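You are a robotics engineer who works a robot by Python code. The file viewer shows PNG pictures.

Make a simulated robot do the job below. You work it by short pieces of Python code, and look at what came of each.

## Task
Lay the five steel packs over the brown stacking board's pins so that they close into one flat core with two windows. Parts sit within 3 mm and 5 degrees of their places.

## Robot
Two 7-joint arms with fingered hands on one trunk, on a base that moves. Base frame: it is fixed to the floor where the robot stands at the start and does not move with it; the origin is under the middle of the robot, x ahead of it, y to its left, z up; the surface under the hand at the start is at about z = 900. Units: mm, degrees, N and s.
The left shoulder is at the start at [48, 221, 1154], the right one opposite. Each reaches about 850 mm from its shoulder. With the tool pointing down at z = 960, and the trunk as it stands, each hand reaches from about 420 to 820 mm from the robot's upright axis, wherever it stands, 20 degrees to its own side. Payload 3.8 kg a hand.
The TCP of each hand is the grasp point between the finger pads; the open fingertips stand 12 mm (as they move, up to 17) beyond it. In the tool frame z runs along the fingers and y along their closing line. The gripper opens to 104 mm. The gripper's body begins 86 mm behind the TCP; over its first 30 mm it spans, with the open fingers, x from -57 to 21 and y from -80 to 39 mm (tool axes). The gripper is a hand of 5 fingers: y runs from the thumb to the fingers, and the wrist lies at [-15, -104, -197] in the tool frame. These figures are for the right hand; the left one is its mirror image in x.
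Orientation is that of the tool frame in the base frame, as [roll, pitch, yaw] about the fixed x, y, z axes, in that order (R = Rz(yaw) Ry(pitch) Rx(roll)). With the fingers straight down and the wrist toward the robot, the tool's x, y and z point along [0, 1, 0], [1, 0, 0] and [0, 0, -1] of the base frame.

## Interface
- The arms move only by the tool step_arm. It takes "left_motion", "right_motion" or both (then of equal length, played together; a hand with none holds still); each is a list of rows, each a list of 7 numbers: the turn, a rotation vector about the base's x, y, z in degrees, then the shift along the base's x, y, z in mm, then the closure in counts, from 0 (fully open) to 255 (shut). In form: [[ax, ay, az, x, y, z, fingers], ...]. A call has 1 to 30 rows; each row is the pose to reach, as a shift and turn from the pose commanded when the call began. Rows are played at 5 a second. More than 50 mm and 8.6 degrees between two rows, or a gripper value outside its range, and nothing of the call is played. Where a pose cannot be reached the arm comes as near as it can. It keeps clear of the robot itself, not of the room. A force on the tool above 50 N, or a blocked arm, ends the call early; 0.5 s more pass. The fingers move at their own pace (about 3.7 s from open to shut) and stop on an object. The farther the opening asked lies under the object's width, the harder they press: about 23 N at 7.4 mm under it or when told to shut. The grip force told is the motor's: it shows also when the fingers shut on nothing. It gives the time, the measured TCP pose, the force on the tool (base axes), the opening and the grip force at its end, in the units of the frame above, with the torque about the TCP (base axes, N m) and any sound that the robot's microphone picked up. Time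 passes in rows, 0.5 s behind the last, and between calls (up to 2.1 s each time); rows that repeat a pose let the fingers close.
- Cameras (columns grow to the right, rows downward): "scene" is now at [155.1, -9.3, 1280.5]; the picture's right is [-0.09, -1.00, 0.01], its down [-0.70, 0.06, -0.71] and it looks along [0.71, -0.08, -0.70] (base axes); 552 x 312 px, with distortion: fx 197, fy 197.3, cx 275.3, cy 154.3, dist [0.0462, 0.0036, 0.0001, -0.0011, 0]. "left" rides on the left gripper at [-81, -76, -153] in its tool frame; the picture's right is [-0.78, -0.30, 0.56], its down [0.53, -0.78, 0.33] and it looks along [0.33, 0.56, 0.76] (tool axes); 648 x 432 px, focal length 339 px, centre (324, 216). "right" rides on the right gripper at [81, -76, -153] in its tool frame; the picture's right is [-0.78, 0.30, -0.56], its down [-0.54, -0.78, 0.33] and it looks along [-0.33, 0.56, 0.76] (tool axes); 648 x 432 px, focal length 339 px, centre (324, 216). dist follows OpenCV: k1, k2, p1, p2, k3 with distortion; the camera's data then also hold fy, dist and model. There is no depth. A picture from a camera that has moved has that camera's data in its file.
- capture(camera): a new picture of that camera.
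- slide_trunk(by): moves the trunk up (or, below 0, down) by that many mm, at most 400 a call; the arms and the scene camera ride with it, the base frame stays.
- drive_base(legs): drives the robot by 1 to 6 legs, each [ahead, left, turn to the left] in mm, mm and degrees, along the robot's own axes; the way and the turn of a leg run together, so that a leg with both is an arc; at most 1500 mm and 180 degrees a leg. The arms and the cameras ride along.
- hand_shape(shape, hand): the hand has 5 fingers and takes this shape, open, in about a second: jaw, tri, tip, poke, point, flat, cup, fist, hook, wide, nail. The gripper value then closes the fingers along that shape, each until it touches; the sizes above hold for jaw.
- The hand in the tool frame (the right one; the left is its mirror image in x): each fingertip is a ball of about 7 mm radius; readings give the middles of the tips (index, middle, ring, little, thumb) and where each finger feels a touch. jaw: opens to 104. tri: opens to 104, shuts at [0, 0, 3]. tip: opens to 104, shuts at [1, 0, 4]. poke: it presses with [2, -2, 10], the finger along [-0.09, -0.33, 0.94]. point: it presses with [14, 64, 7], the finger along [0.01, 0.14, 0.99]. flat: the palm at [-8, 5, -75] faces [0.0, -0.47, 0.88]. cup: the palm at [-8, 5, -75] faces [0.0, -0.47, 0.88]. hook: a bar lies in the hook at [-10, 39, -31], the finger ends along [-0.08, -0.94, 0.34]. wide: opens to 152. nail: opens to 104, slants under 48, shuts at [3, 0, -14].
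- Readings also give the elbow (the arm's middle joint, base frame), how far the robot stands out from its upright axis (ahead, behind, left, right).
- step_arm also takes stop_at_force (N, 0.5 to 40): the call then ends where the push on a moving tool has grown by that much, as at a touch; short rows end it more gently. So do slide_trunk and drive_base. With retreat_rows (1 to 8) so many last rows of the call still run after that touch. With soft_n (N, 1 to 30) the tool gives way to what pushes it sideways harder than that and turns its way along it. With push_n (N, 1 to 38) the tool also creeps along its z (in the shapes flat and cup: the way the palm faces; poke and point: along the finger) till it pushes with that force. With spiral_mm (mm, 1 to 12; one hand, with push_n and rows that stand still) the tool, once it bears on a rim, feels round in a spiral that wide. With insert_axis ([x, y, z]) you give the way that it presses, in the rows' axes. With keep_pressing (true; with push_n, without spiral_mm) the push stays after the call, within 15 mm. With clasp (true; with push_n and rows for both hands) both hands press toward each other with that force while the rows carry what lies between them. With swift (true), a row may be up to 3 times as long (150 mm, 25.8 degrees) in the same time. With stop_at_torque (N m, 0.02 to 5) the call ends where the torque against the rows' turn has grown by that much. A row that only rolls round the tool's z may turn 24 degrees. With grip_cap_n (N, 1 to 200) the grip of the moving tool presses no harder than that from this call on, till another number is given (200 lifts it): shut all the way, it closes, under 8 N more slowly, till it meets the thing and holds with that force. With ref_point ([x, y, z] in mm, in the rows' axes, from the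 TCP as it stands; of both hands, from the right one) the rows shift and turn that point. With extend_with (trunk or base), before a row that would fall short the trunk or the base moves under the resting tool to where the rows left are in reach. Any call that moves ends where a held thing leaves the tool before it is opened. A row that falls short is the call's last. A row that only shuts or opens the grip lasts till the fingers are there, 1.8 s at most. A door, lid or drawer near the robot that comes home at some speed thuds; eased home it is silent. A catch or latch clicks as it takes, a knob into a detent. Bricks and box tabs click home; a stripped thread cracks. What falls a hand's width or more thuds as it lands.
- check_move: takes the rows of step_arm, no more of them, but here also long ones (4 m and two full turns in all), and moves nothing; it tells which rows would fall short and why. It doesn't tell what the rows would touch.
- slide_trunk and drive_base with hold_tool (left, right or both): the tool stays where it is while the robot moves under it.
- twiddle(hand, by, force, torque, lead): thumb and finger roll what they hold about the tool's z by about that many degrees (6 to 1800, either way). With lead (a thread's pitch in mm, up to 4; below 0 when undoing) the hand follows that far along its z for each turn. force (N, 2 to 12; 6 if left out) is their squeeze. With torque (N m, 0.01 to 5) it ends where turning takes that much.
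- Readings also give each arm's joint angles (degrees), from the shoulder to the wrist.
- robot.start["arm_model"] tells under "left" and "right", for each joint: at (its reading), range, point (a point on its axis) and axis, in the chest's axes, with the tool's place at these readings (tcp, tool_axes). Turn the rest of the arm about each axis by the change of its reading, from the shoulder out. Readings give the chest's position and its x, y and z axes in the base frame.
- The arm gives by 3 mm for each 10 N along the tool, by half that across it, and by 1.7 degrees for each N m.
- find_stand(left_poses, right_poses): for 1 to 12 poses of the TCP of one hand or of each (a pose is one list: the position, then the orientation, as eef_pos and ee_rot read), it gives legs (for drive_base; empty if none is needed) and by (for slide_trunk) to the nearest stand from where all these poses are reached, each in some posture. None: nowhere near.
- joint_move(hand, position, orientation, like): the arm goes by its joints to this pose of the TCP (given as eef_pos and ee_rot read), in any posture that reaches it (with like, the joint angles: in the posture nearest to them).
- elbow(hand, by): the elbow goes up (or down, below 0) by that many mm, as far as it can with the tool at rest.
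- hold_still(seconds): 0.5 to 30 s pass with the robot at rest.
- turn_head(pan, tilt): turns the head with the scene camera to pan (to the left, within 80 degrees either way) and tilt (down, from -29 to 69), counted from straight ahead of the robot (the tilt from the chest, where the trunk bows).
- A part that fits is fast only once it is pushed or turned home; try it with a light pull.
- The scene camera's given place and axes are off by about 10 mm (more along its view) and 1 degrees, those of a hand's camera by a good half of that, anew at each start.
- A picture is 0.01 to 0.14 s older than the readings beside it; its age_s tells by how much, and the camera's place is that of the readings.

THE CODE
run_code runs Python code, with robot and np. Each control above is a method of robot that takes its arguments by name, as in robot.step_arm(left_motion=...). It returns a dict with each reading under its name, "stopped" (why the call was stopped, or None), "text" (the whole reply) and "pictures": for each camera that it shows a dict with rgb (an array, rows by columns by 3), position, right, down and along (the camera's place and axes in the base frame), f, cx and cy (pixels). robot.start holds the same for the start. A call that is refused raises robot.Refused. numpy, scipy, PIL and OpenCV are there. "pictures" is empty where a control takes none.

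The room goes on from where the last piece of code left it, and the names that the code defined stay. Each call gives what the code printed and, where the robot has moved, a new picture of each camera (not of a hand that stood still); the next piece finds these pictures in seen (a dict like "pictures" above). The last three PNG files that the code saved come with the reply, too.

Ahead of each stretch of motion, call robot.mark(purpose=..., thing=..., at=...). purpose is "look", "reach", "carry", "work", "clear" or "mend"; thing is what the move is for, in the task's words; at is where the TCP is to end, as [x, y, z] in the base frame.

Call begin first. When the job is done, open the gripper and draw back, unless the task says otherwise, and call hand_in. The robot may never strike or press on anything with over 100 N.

Request:
begin()

```text
The code runs in /workdir/runs/start0.
clock: 0.0
left_eef_pos: [422.7, 200.2, 1206.8]
left_ee_rot: [-180.0, 0.0, 90.0]
left_contact_force: [0.4, 0.6, 0.2]
left_ft_torque: [0.0, 0.0, 0.02]
left_gripper_width: 103.4
left_grip_force: 0.1
left_shape: jaw
left_fingertips: [[-6.0, 57.1, 3.2], [11.2, 59.3, 3.9], [28.3, 59.8, -0.1], [43.5, 56.7, -19.2], [0.4, -58.2, 2.0]]
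left_joint angles: [98.3, 52.7, -41.6, 118.6, 78.7, -115.2, 54.3]
left_elbow: [241.8, 442.0, 1176.7]
right_eef_pos: [470.8, -220.4, 1153.4]
right_ee_rot: [180.0, -0.1, 90.0]
right_contact_force: [-0.3, -0.7, -0.3]
right_ft_torque: [-0.02, -0.01, -0.01]
right_gripper_width: 103.7
right_grip_force: 0.2
right_shape: jaw
right_fingertips: [[6.5, 58.4, 2.7], [-10.7, 59.1, 4.0], [-27.2, 59.6, -0.7], [-42.8, 57.0, -19.1], [0.5, -58.7, 2.0]]
right_joint angles: [-4.2, 127.2, 36.2, 117.4, 104.0, -63.4, 49.8]
right_elbow: [111.0, -444.4, 1334.6]
trunk travel left (down, up): [-232.0, 225.0]
robot x, y, heading: [-1.6, -2.5, 0.4]
stands out: [546.0, 316.0, 520.0, 523.0]
chest position: [9.0, -0.3, 1159.0]
chest axes: [[0.9911, 0.0, -0.1334], [0.0, 1.0, 0.0], [0.1334, 0.0, 0.9911]]
head pan, tilt: [-5.4, 36.8]
at 0 s; pictures: scene, right, left
```

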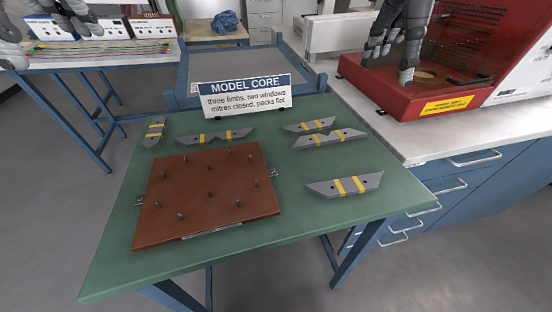

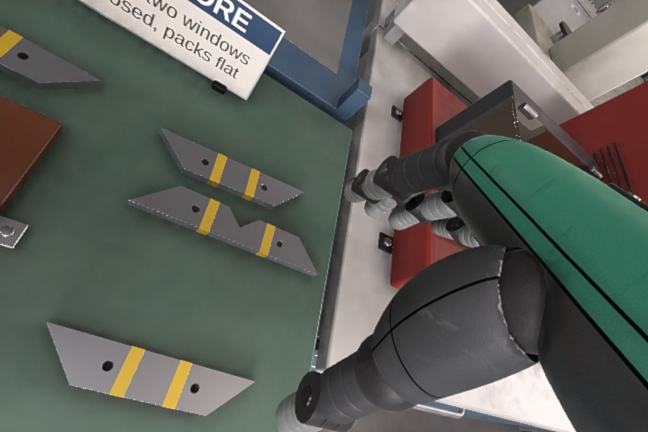

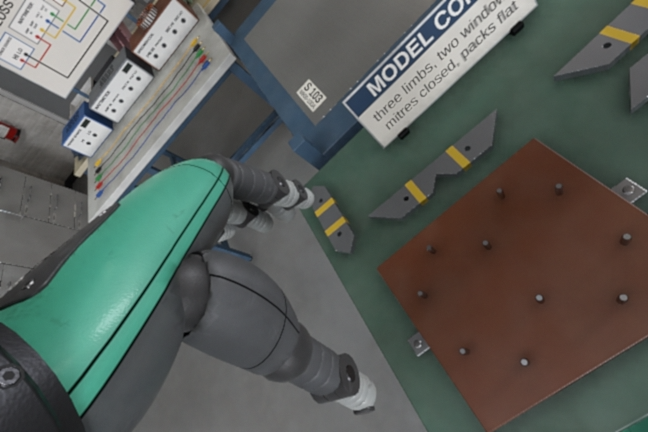

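```python
from PIL import Image
import cv2, json
S=robot.start
print(S.keys())
for k,p in S['pictures'].items():
    print(k,{a:(b if a!='rgb' else b.shape) for a,b in p.items()})
print(S['arm_model'])
def up(img,name,s=3,box=None):
    if box: img=img[box[1]:box[3],box[0]:box[2]]
    Image.fromarray(cv2.resize(img,None,fx=s,fy=s,interpolation=cv2.INTER_CUBIC)).save(name)
P0=S['pictures']
up(P0['scene']['rgb'],'s.png',4,(70,60,450,310))
up(P0['left']['rgb'],'l.png',3,(280,0,648,432))
up(P0['right']['rgb'],'r.png',3,(0,0,380,432))
```

```text
dict_keys(['stopped', 'text', 'clock', 'left_eef_pos', 'left_ee_rot', 'left_contact_force', 'left_ft_torque', 'left_gripper_width', 'left_grip_force', 'left_shape', 'left_fingertips', 'left_joint angles', 'left_elbow', 'right_eef_pos', 'right_ee_rot', 'right_contact_force', 'right_ft_torque', 'right_gripper_width', 'right_grip_force', 'right_shape', 'right_fingertips', 'right_joint angles', 'right_elbow', 'trunk travel left (down, up)', 'robot x, y, heading', 'stands out', 'chest position', 'chest axes', 'head pan, tilt', 'pictures', 'arm_model'])
scene {'position': array([ 155.1,   -9.3, 1280.5]), 'right': array([-0.0939, -0.9955,  0.0126]), 'down': array([-0.698 ,  0.0568, -0.7139]), 'along': array([ 0.7099, -0.0758, -0.7002]), 'f': 197.0, 'cx': 275.3, 'cy': 154.3, 'fy': 197.3, 'dist': array([ 0.0462,  0.0036,  0.0001, -0.0011,  0.    ]), 'model': 'radial', 'age_s': 0.025, 'rgb': (312, 552, 3)}
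right {'position': array([ 393.4, -140.1, 1306.3]), 'right': array([ 0.2951, -0.7765,  0.5568]), 'down': array([-0.7768, -0.5343, -0.3335]), 'along': array([ 0.5564, -0.334 , -0.7608]), 'f': 339.2, 'cx': 324.0, 'cy': 216.0, 'age_s': 0.024, 'rgb': (432, 648, 3)}
left {'position': array([ 347. ,  117.9, 1360. ]), 'right': array([-0.2968, -0.7758, -0.5568]), 'down': array([-0.776 ,  0.5359, -0.3328]), 'along': array([ 0.5566,  0.3332, -0.7611]), 'f': 339.2, 'cx': 324.0, 'cy': 216.0, 'age_s': 0.02, 'rgb': (432, 648, 3)}
{'left': {'at': [98.26, 52.67, -41.64, 118.63, 78.67, -115.17, 54.26], 'range': [[-66.0, 170.0], [-23.0, 147.0], [-147.0, 147.0], [2.0, 144.0], [-164.0, 164.0], [-115.0, 115.0], [-172.0, 172.0]], 'point': [[39.7, 152.1, 0.2], [39.7, 221.1, 0.2], [92.3, 290.8, 7.9], [227.2, 441.4, 49.8], [256.8, 379.2, 134.4], [274.0, 215.4, 284.7], [312.6, 215.4, 245.6]], 'axis': [[0.0, -1.0, 0.0], [-0.1439, 0.0, 0.9896], [-0.6001, -0.7952, -0.0872], [0.6837, -0.4532, -0.572], [-0.077, 0.7347, -0.674], [-0.5773, -0.584, -0.5706], [-0.703, 0.0, 0.7112]], 'slides': [False, False, False, False, False, False, False], 'tcp': [403.8, 200.4, 103.2], 'tool_axes': [[0.0001, 1.0, 0.0], [0.9911, -0.0001, 0.1334], [0.1334, 0.0, -0.9911]]}, 'right': {'at': [-4.24, 127.19, 36.2, 117.35, 103.98, -63.4, 49.8], 'range': [[-66.0, 170.0], [-23.0, 147.0], [-147.0, 147.0], [2.0, 144.0], [-164.0, 164.0], [-115.0, 115.0], [-172.0, 172.0]], 'point': [[39.7, -152.1, 0.2], [39.7, -221.1, 0.2], [43.6, -290.9, 53.0], [77.6, -443.2, 188.4], [166.3, -387.6, 218.9], [328.0, -235.2, 238.3], [366.6, -235.2, 199.1]], 'axis': [[0.0, -1.0, 0.0], [-0.9973, 0.0, 0.0738], [0.0446, -0.7967, 0.6028], [-0.5415, 0.4878, 0.6847], [0.7251, 0.6831, 0.0869], [0.5436, -0.6453, 0.5368], [0.7027, 0.0001, -0.7114]], 'slides':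 [False, False, False, False, False, False, False], 'tcp': [457.7, -220.2, 56.7], 'tool_axes': [[-0.0003, 1.0, -0.0001], [0.9911, 0.0003, 0.1331], [0.1331, -0.0001, -0.9911]]}}
at 0 s; pictures: s.png, l.png, r.png
```

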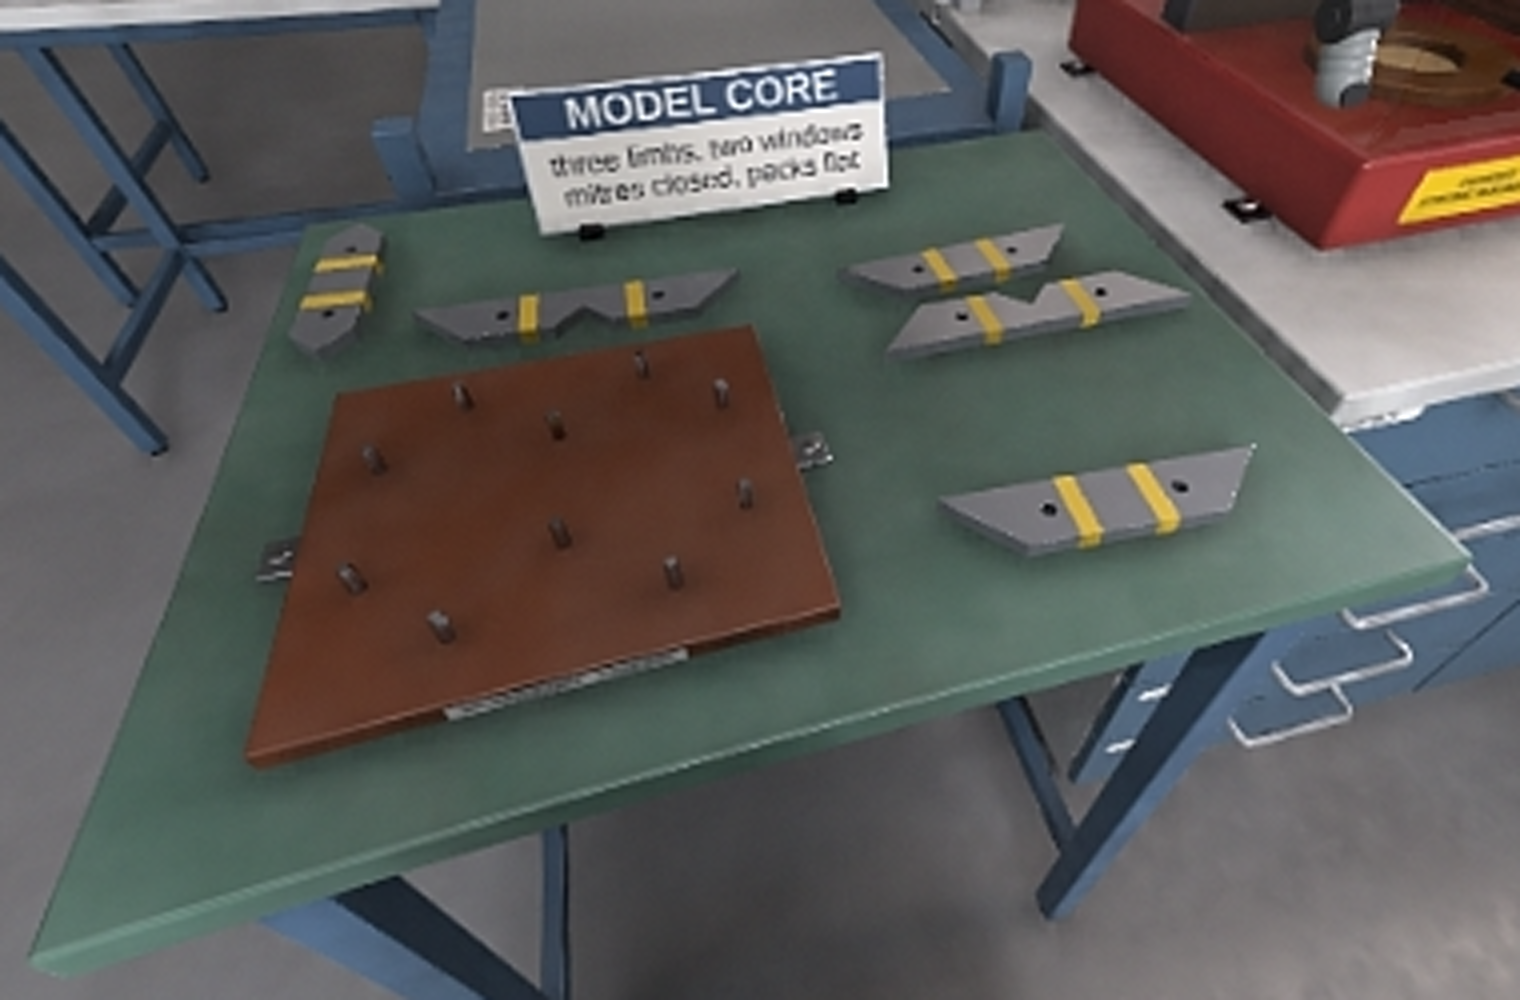

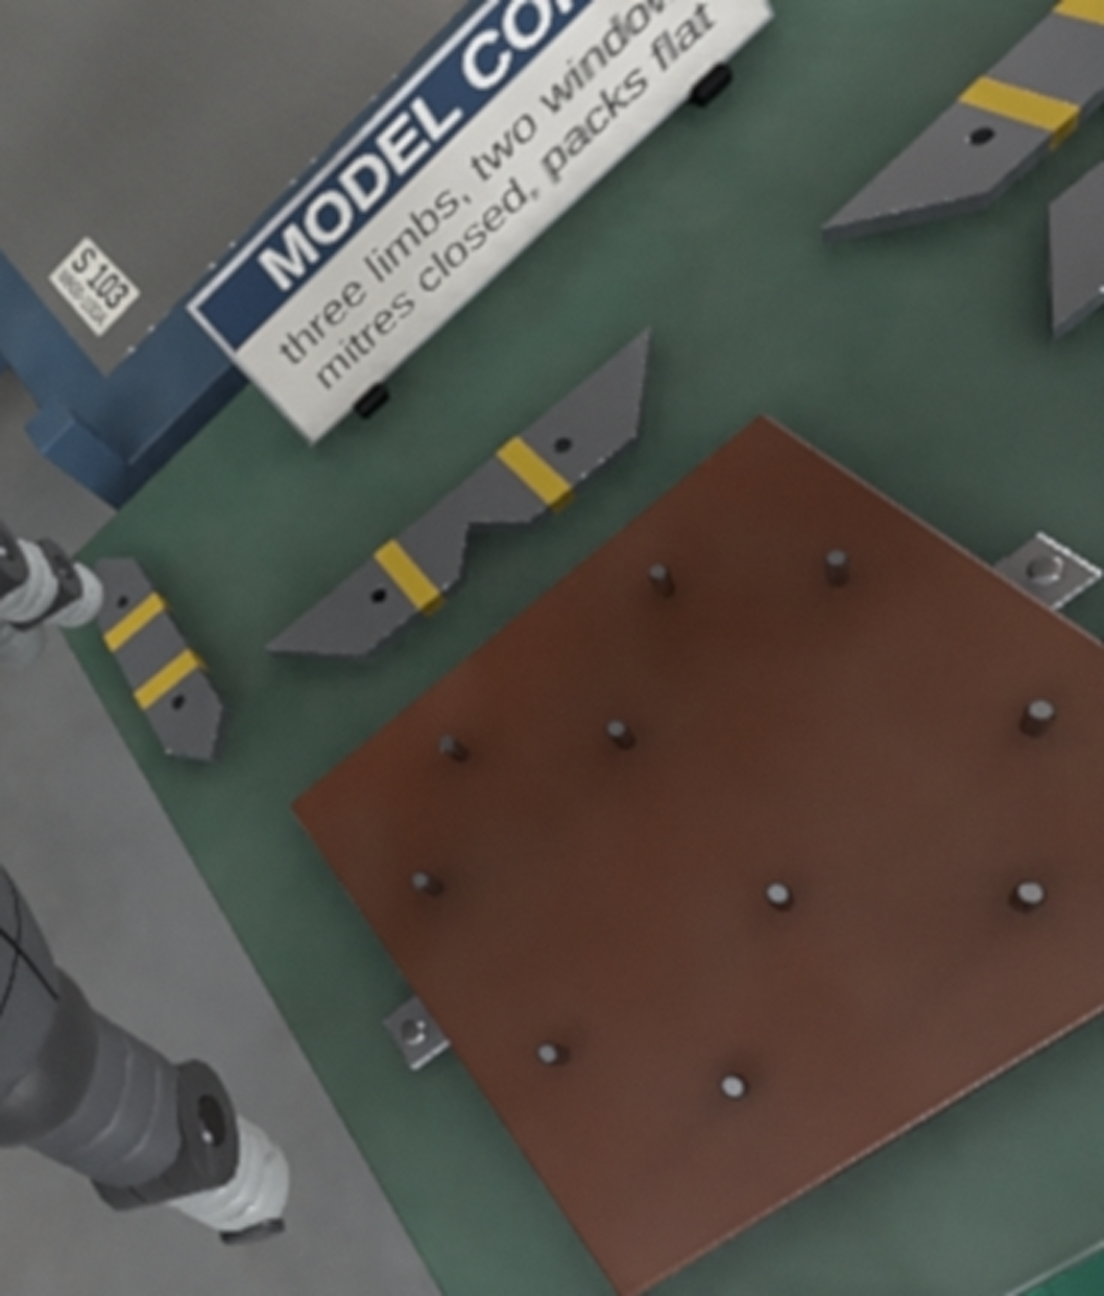

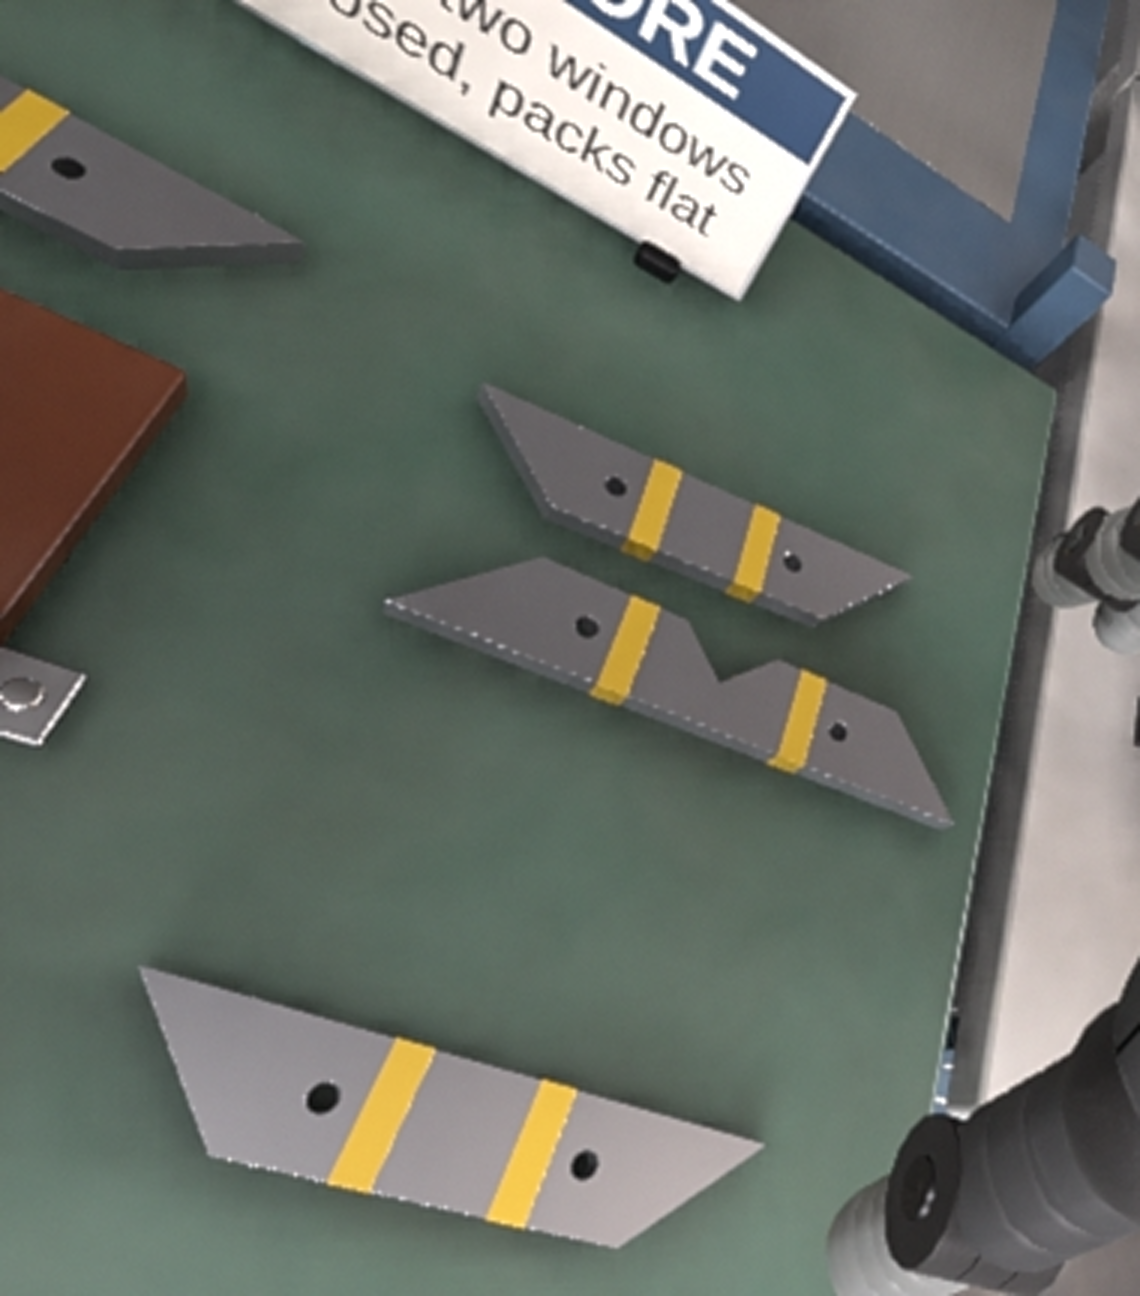

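```python
from scipy.spatial.transform import Rotation as Rot
import time
def cap(cam,n=4):
    acc=None
    for i in range(n):
        r=robot.capture(camera=cam)
        p=r['pictures'][cam]
        acc=p['rgb'].astype(float) if acc is None else acc+p['rgb']
    p=dict(p); p['rgb']=np.clip(acc/n+0.5,0,255).astype(np.uint8); p['f32']=(acc/n).astype(np.float32); p['cam']=cam
    p['read']={k:v for k,v in r.items() if k not in('pictures',)}
    return p
def Rc(p):
    M=np.array([p['right'],p['down'],p['along']]).T
    u,s,vt=np.linalg.svd(M); return u@vt
def K(p): return np.array([[p['f'],0,p['cx']],[0,p.get('fy',p['f']),p['cy']],[0,0,1.]])
def proj(p,X):
    X=np.asarray(X,float); sh=X.shape[:-1]
    c=(X.reshape(-1,3)-p['position'])@Rc(p)
    x=c[:,0]/c[:,2]; y=c[:,1]/c[:,2]
    if 'dist' in p:
        k1,k2,p1,p2,k3=p['dist']; r2=x*x+y*y; d=1+k1*r2+k2*r2**2+k3*r2**3
        x,y=x*d+2*p1*x*y+p2*(r2+2*x*x), y*d+p1*(r2+2*y*y)+2*p2*x*y
    uv=np.stack([p['f']*x+p['cx'],p.get('fy',p['f'])*y+p['cy']],-1)
    uv[c[:,2]<=1]=-1e4
    return uv.reshape(sh+(2,))
def ray(p,uv):
    uv=np.asarray(uv,float).reshape(-1,1,2)
    n=cv2.undistortPoints(uv,K(p),np.array(p.get('dist',np.zeros(5)),float)).reshape(-1,2)
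    d=np.c_[n,np.ones(len(n))]@Rc(p).T
    return d/np.linalg.norm(d,axis=1)[:,None]
def onz(p,uv,z):
    d=ray(p,uv); t=(z-p['position'][2])/d[:,2]
    return p['position']+d*t[:,None]
def ortho(p,z,xr,yr,s=2,grid=50):
    xs=np.arange(xr[1],xr[0],-1/s); ys=np.arange(yr[1],yr[0],-1/s)
    X,Y=np.meshgrid(xs,ys,indexing='ij')
    uv=proj(p,np.stack([X,Y,np.full_like(X,z)],-1)).astype(np.float32)
    im=cv2.remap(p['rgb'],uv[...,0],uv[...,1],cv2.INTER_CUBIC)
    if grid:
        for x in range(int(np.ceil(xr[0]/grid))*grid,int(xr[1]),grid):
            r=int((xr[1]-x)*s); cv2.line(im,(0,r),(12,r),(255,255,0),1); cv2.putText(im,str(x),(14,r+4),0,0.45,(255,255,0))
            for y in range(int(np.ceil(yr[0]/grid))*grid,int(yr[1]),grid):
                c=int((yr[1]-y)*s); cv2.circle(im,(c,r),1,(0,255,255),-1)
        for y in range(int(np.ceil(yr[0]/grid))*grid,int(yr[1]),grid):
            c=int((yr[1]-y)*s); cv2.line(im,(c,0),(c,12),(255,255,0),1); cv2.putText(im,str(y),(c-12,26),0,0.45,(255,255,0))
    return im
t=time.time()
C0={c:cap(c,8) for c in('scene','left','right')}
print(time.time()-t, C0['left']['read'])
for c in C0:
    Image.fromarray(ortho(C0[c],908,(230,830),(-430,400),1.6)).save('o_%s.png'%c)
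```

```text
10.019049406051636 {'stopped': None, 'text': 'taken', 'taken': ''}
at 0 s; pictures: o_scene.png, o_left.png, o_right.png
```

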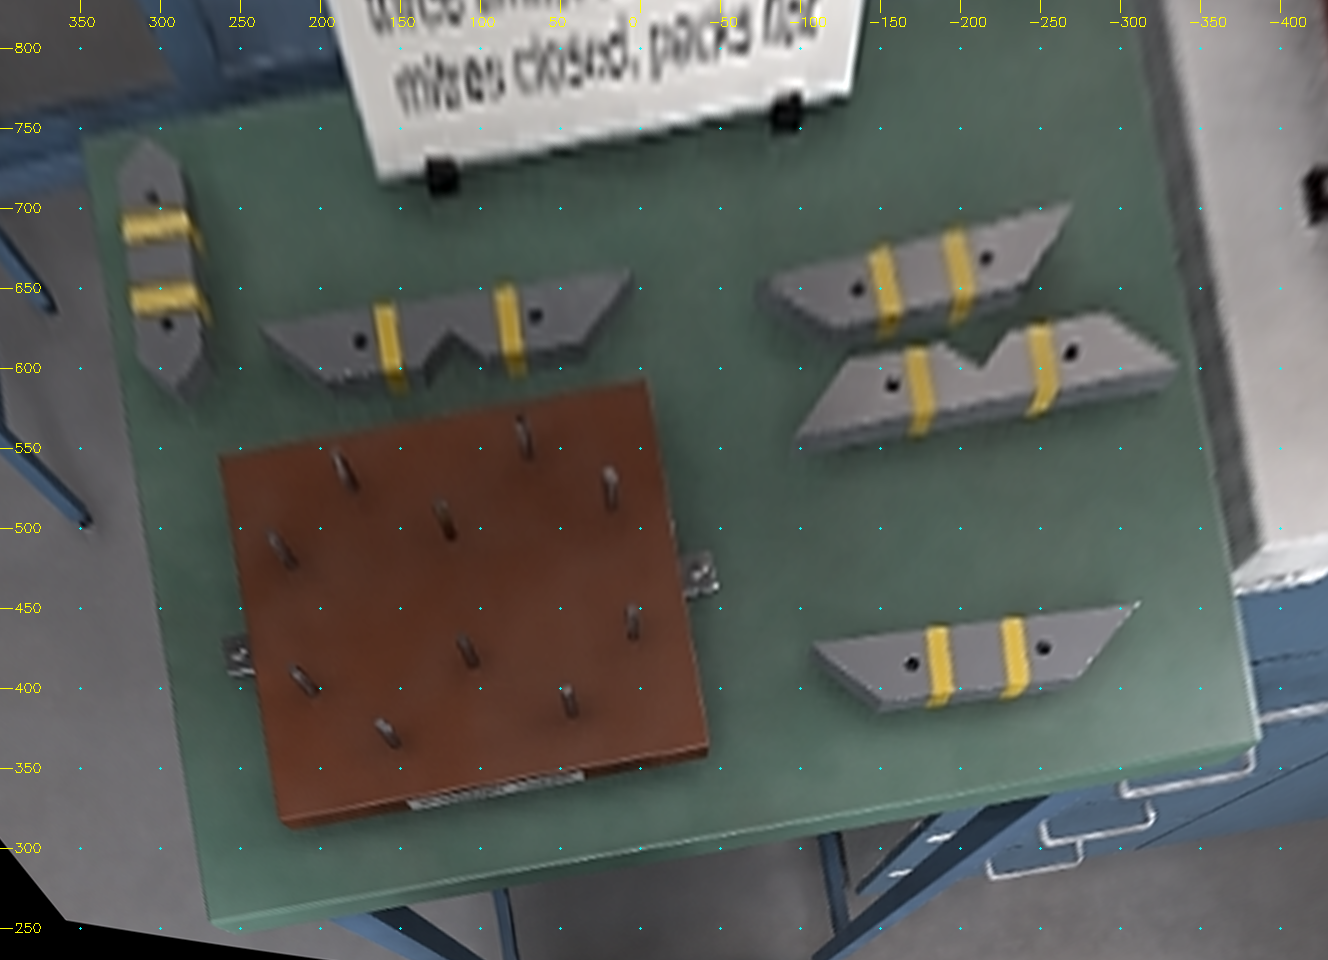

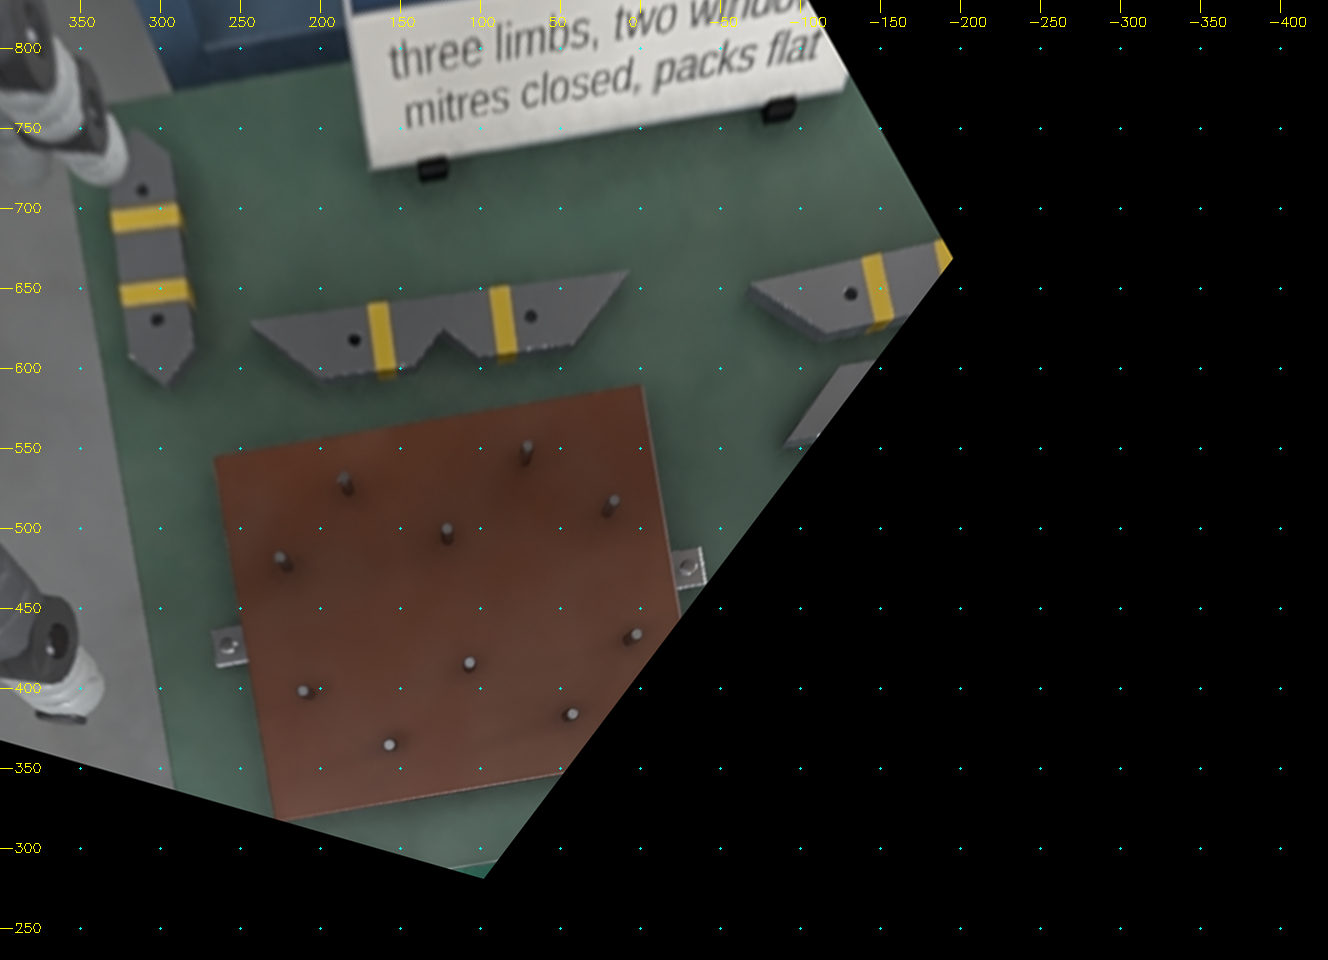

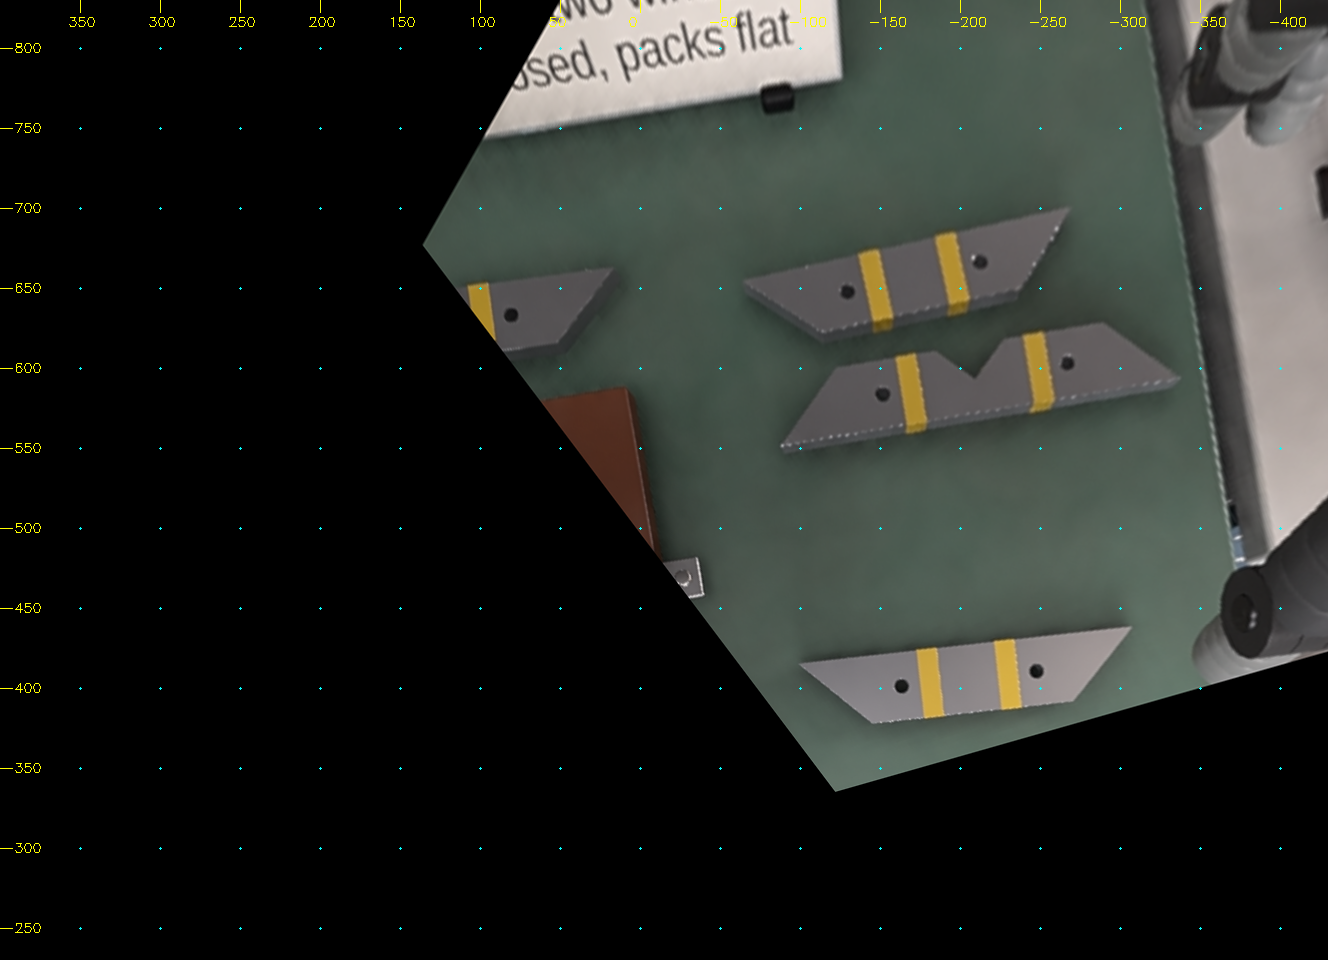

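```python
up(C0['left']['rgb'],'l.png',8,(470,170,648,320))
up(C0['right']['rgb'],'r.png',6,(35,300,270,432))
up(C0['scene']['rgb'],'s.png',9,(130,125,290,255))
```

```text
at 0 s; pictures: l.png, r.png, s.png
```

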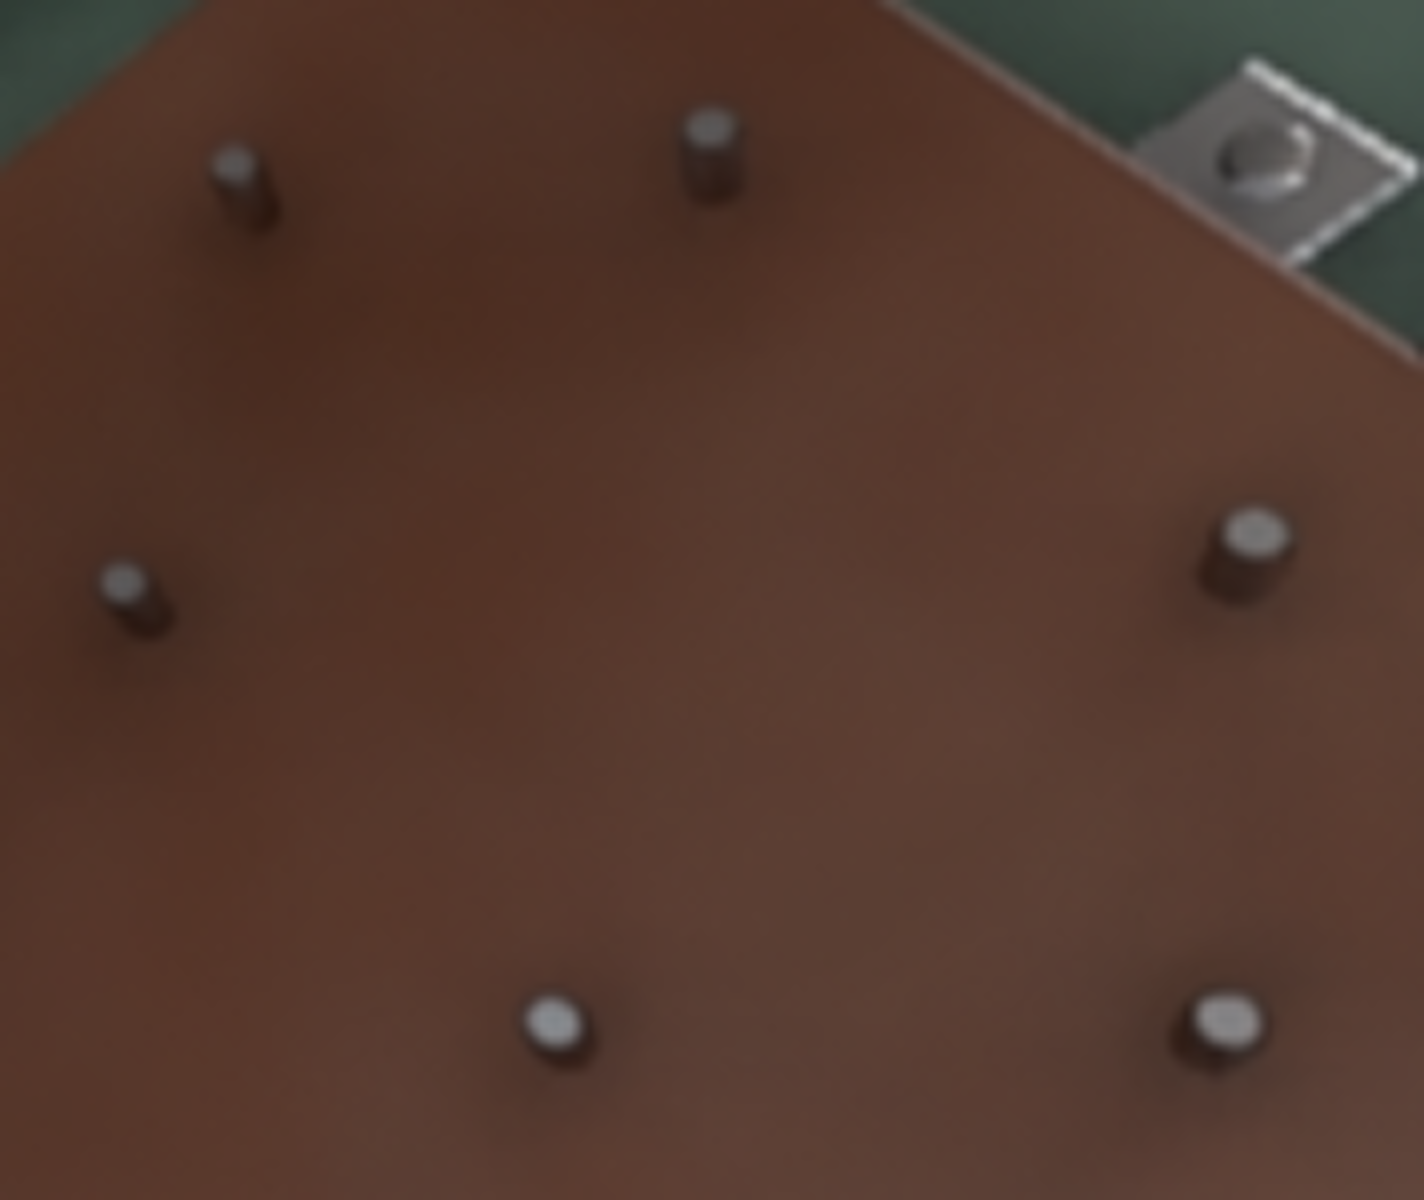

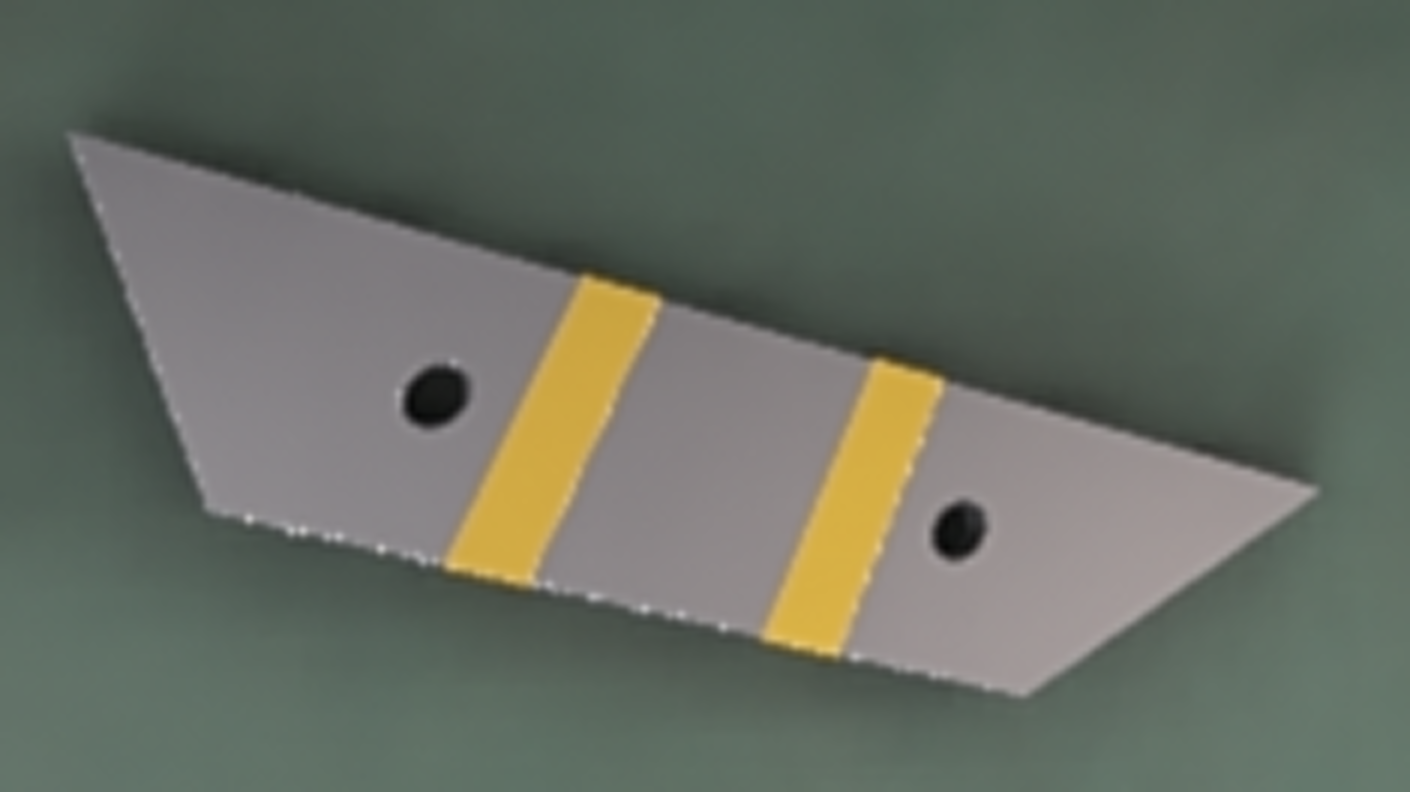

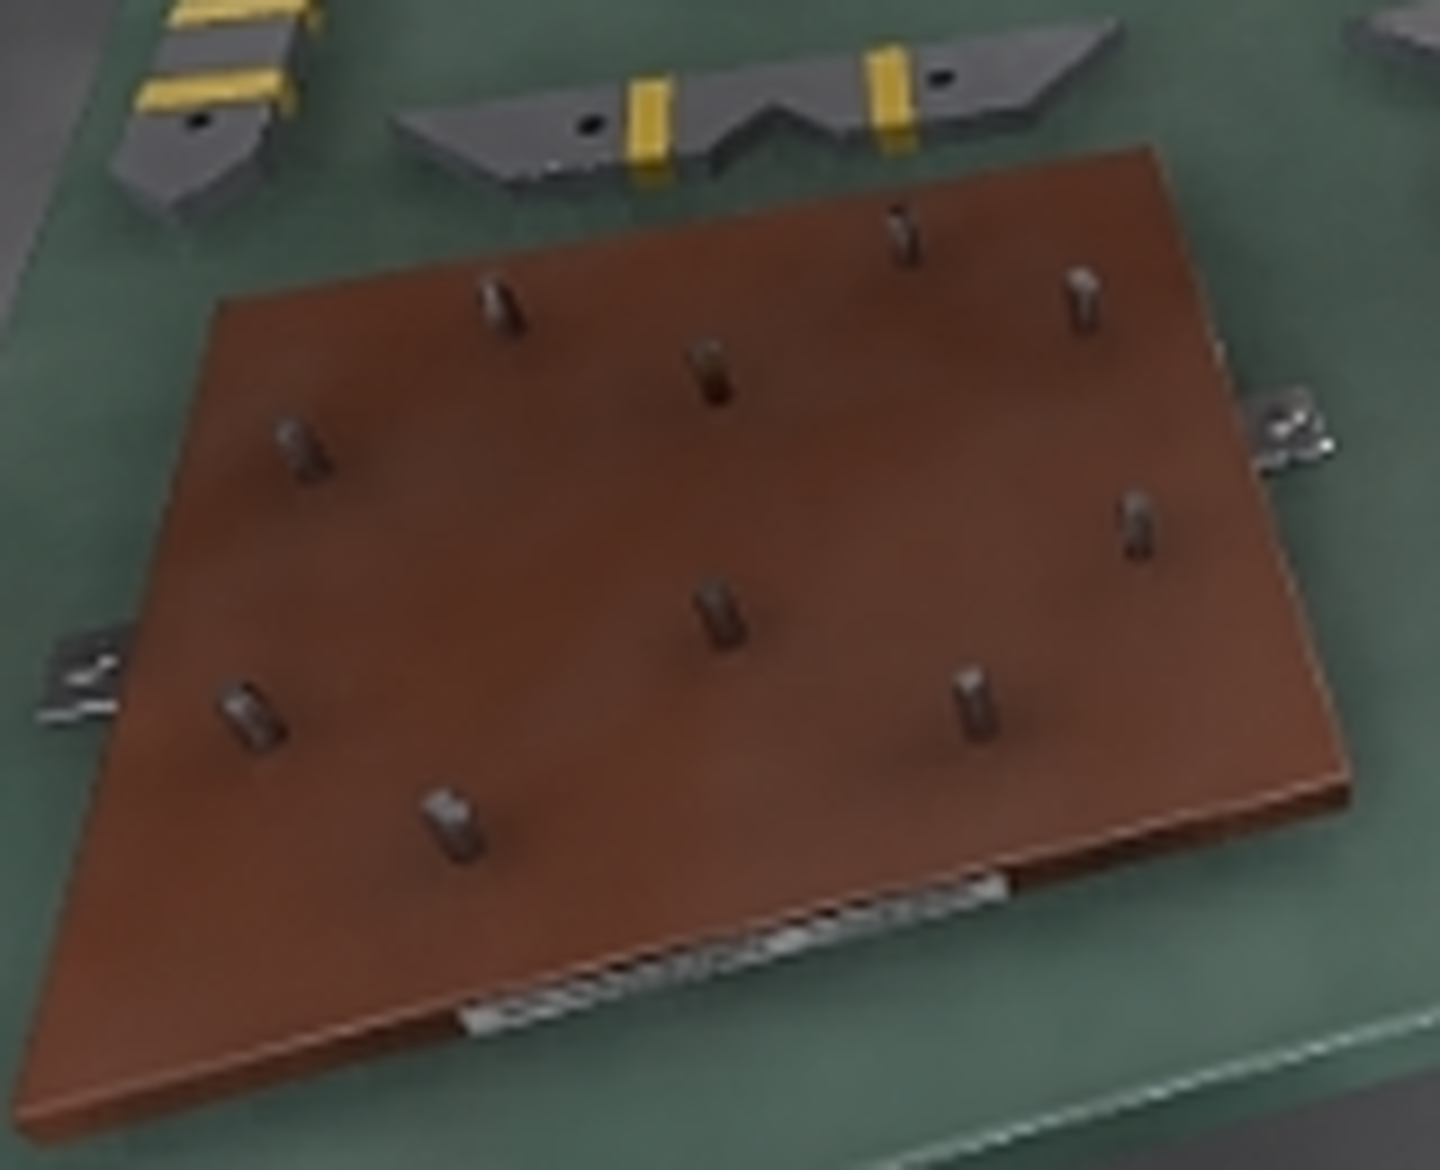

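```python
from scipy.optimize import least_squares
from scipy.ndimage import map_coordinates, gaussian_filter1d
def Rz(a): return Rot.from_euler('z',a,degrees=True).as_matrix()
def Rv(v): return Rot.from_rotvec(np.asarray(v,float),degrees=True).as_matrix()
def Re(e): return Rot.from_euler('xyz',e,degrees=True).as_matrix()
PAR={}; PRI={}
def addp(n,v,s): PAR[n]=np.array(v,float).reshape(-1); PRI[n]=(PAR[n].copy(),np.ones(len(PAR[n]))*np.array(s,float))
for n,v,s in [('zt',900,10),('t',11,3),('bt',12,4),('w',40,2),('LY',240,5),('LL',200,5),('LC',160,5),('nd',20,2),('hy',56,3),('hl',41,3),('hc',41,3),('rh',4.5,1),
              ('ty',39,3),('tl',24,3),('tc',24,3),('tw',6,1),('bx',115,5),('by',135,5),('ph',18,5),('rp',3.2,1),('px',80,3),('py',100,3)]: addp(n,v,s)
addp('m_scene',np.zeros(6),[1,1,1,10,10,15]); addp('m_left',np.zeros(6),[.6,.6,.6,5,5,7]); addp('m_right',np.zeros(6),[.6,.6,.6,5,5,7])
for n,v in dict(Y1=(627,123,7.7),Y2=(595,-210,189.5),A=(657,-171,13),B=(410,-207,6.5),C=(670,305,-84),board=(454,113,9.7)).items(): addp(n,v,[50,50,20])
KIND=dict(Y1='Y',Y2='Y',A='L',B='L',C='C')
def outline(k,P):
    w=P['w'][0]; h=w/2
    if k=='Y':
        L=P['LY'][0]/2; nd=P['nd'][0]; return np.array([[h,-L],[h,L],[-h,L-w],[-h,nd],[-h+nd,0],[-h,-nd],[-h,-L+w]])
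    if k=='L':
        L=P['LL'][0]/2; return np.array([[h,-L],[h,L],[-h,L-w],[-h,-L+w]])
    L=P['LC'][0]/2; return np.array([[h,-L+h],[h,L-h],[0,L],[-h,L-h],[-h,-L+h],[0,-L]])
def hs(k,P): return P[dict(Y='hy',L='hl',C='hc')[k]][0]
def pins(P):
    px,py,hy,hl,hc=[P[n][0] for n in('px','py','hy','hl','hc')]
    return np.array([[px,hy],[px,-hy],[-px,hy],[-px,-hy],[hl,py],[-hl,py],[hc,0],[-hc,0],[hl,-py],[-hl,-py]])
PICS={}
def addpic(name,p,jit=(0.05,0.3)):
    PICS[name]=p; p['Rc']=Rc(p); addp('j_'+name,np.zeros(6),[jit[0]]*3+[jit[1]]*3)
def camof(name,P=None):
    P=P or PAR; p=PICS[name]; m=P['m_'+p['cam']]+P['j_'+name]
    R=p['Rc']@Rv(m[:3]); q=dict(p); q['position']=p['position']+p['Rc']@m[3:]; q['right'],q['down'],q['along']=R.T
    return q
def posof(inst,P):  # returns R,t of the local frame (origin in the middle of the top face)
    v=P[inst]
    if inst=='board': return Rz(v[2]),np.array([v[0],v[1],P['zt'][0]+P['bt'][0]])
    if len(v)==3: return Rz(v[2]),np.array([v[0],v[1],P['zt'][0]+P['t'][0]+(P['bt'][0] if '@b' in inst else 0)])
    return Rz(v[3])@Re([v[4],v[5],0]),v[:3]
for c in C0: addpic(c+'0',C0[c])
def o2uv(c,px): # from my ortho pictures to pixels
    return proj(C0[c],np.array([830-px[1]/1.6,400-px[0]/1.6,908]))
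man=[]
def M(c,inst,f,px): man.append((c+'0',inst,f,o2uv(c,px)))
H=lambda k,s:(lambda P:[0,s*hs(k,P),0])
BC=lambda a,b:(lambda P:[a*P['bx'][0],b*P['by'][0],0])
PN=lambda i:(lambda P:[*pins(P)[i],P['ph'][0]])
V=lambda k,i:(lambda P:[*outline(k,P)[i],0])
for c,inst,a,b in [('scene','Y1',(360,342),(535,316)),('scene','A',(858,289),(986,258)),('scene','Y2',(1071,352),(893,385)),('scene','B',(912,664),(1044,648)),('scene','C',(153,196),(167,324)),
  ('left','Y1',(354,340),(531,316)),('left','C',(142,190),(157,320)),('left','A',(851,294),None),('right','Y1',None,(511,315)),('right','A',(847,292),(980,262)),('right','Y2',(1067,363),(883,394)),('right','B',(902,686),(1036,671))]:
    if a: M(c,inst,H(KIND[inst],1),a)
    if b: M(c,inst,H(KIND[inst],-1),b)
for c,ab,px in [('scene',(1,1),(219,456)),('scene',(1,-1),(647,378)),('scene',(-1,-1),(709,743)),('scene',(-1,1),(281,821)),('left',(1,1),(213,457)),('left',(1,-1),(643,383)),('left',(-1,1),(275,821)),('right',(1,-1),(628,386))]: M(c,'board',BC(*ab),px)
for i,px in enumerate([(344,479),(528,446),(389,745),(572,714),(280,557),(303,691),(447,528),(469,663),(614,500),(636,634)]): M('left','board',PN(i),px)
for i,px in enumerate([(492,285),(898,215),(443,800),(970,678),(291,428),(238,695),(707,348),(713,590),(1083,277),(1137,500)]): man.append(('scene0','board',PN(i),np.array([130+(px[0]+.5)/9-.5,125+(px[1]+.5)/9-.5])))
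for c,inst,i,px in [('right','B',0,(1132,627)),('right','B',1,(799,663)),('right','B',2,(872,723)),('right','B',3,(1073,701)),('right','Y2',0,(780,447)),('right','Y2',1,(1181,378)),('right','A',0,(1070,207)),('right','A',1,(743,282)),('left','Y1',0,(630,269)),('left','Y1',1,(249,320)),('scene','B',0,(1140,602)),('scene','B',1,(811,644))]: M(c,inst,V(KIND[inst],i),px)
def solve(resf,names,loss='soft_l1',fs=1.5,nf=30):
    sizes=[len(PAR[n]) for n in names]; idx=np.cumsum([0]+sizes)
    def un(x):
        P=dict(PAR)
        for n,a,b in zip(names,idx[:-1],idx[1:]): P[n]=x[a:b]
        return P
    mu=np.concatenate([PRI[n][0] for n in names]); sg=np.concatenate([PRI[n][1] for n in names])
    def f(x):
        r=resf(un(x)); r=np.sign(r)*fs*np.sqrt(np.log1p((r/fs)**2)) if loss=='cauchy' else np.sign(r)*fs*np.sqrt(2*(np.sqrt(1+(r/fs)**2)-1))
        return np.r_[r,(x-mu)/sg]
    o=least_squares(f,np.concatenate([PAR[n] for n in names]),max_nfev=nf,diff_step=None,x_scale='jac')
    PAR.update({n:np.array(v) for n,v in un(o.x).items()})
    sd=np.sqrt(np.diag(np.linalg.inv(o.jac.T@o.jac)))
    return {n:sd[a:b] for n,a,b in zip(names,idx[:-1],idx[1:])}
def rman(P):
    cs={n:camof(n,P) for n in('scene0','left0','right0')}; out=[]
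    for n,inst,f,uv in man:
        R,t=posof(inst,P); out.append((proj(cs[n],R@np.array(f(P))+t)-uv)/0.4)
    return np.concatenate(out)
np.set_printoptions(precision=2,suppress=True,linewidth=170)
sd=solve(rman,list(PAR),nf=100)
for n in PAR: print(n,PAR[n],sd[n])
print(np.sqrt(np.mean(rman(PAR)**2))*0.4)
```

```text
zt [905.19] [5.41]
t [11.09] [2.37]
bt [12.68] [2.41]
w [39.82] [0.44]
LY [240.66] [2.34]
LL [199.28] [1.93]
LC [160.] [5.]
nd [20.] [2.]
hy [55.28] [0.54]
hl [40.29] [0.4]
hc [40.56] [0.46]
rh [4.5] [1.]
ty [39.] [3.]
tl [24.] [3.]
tc [24.] [3.]
tw [6.] [1.]
bx [114.95] [1.11]
by [135.38] [1.29]
ph [19.69] [0.7]
rp [3.2] [1.]
px [80.49] [0.79]
py [100.61] [0.97]
m_scene [ 0.23 -0.61  0.71  1.67  3.89 -7.82] [0.2  0.3  0.28 3.91 3.87 4.51]
m_left [-0.45 -0.02  0.35 -2.17 -2.   -9.15] [0.28 0.26 0.31 3.79 3.61 4.27]
m_right [-0.24 -0.24  0.04 -3.91 -0.07 11.57] [0.32 0.27 0.32 3.7  3.71 4.26]
Y1 [617.73 123.92   7.38] [4.82 4.13 0.47]
Y2 [ 586.1  -205.83  189.57] [4.69 4.24 0.42]
A [ 646.42 -169.55   12.6 ] [4.99 4.26 0.47]
B [ 408.54 -202.34    6.11] [4.14 3.98 0.4 ]
C [663.74 306.37 -83.59] [5.52 5.15 0.72]
board [446.09 114.02   9.54] [4.12 3.75 0.39]
j_scene0 [ 0. -0.  0.  0.  0. -0.] [0.05 0.05 0.05 0.3  0.3  0.3 ]
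j_left0 [-0.   -0.    0.   -0.01 -0.01 -0.02] [0.05 0.05 0.05 0.3  0.3  0.3 ]
j_right0 [-0.   -0.    0.   -0.01 -0.    0.02] [0.05 0.05 0.05 0.3  0.3  0.3 ]
0.22613540703193072
at 0 s; pictures: none, as the robot has not moved
```

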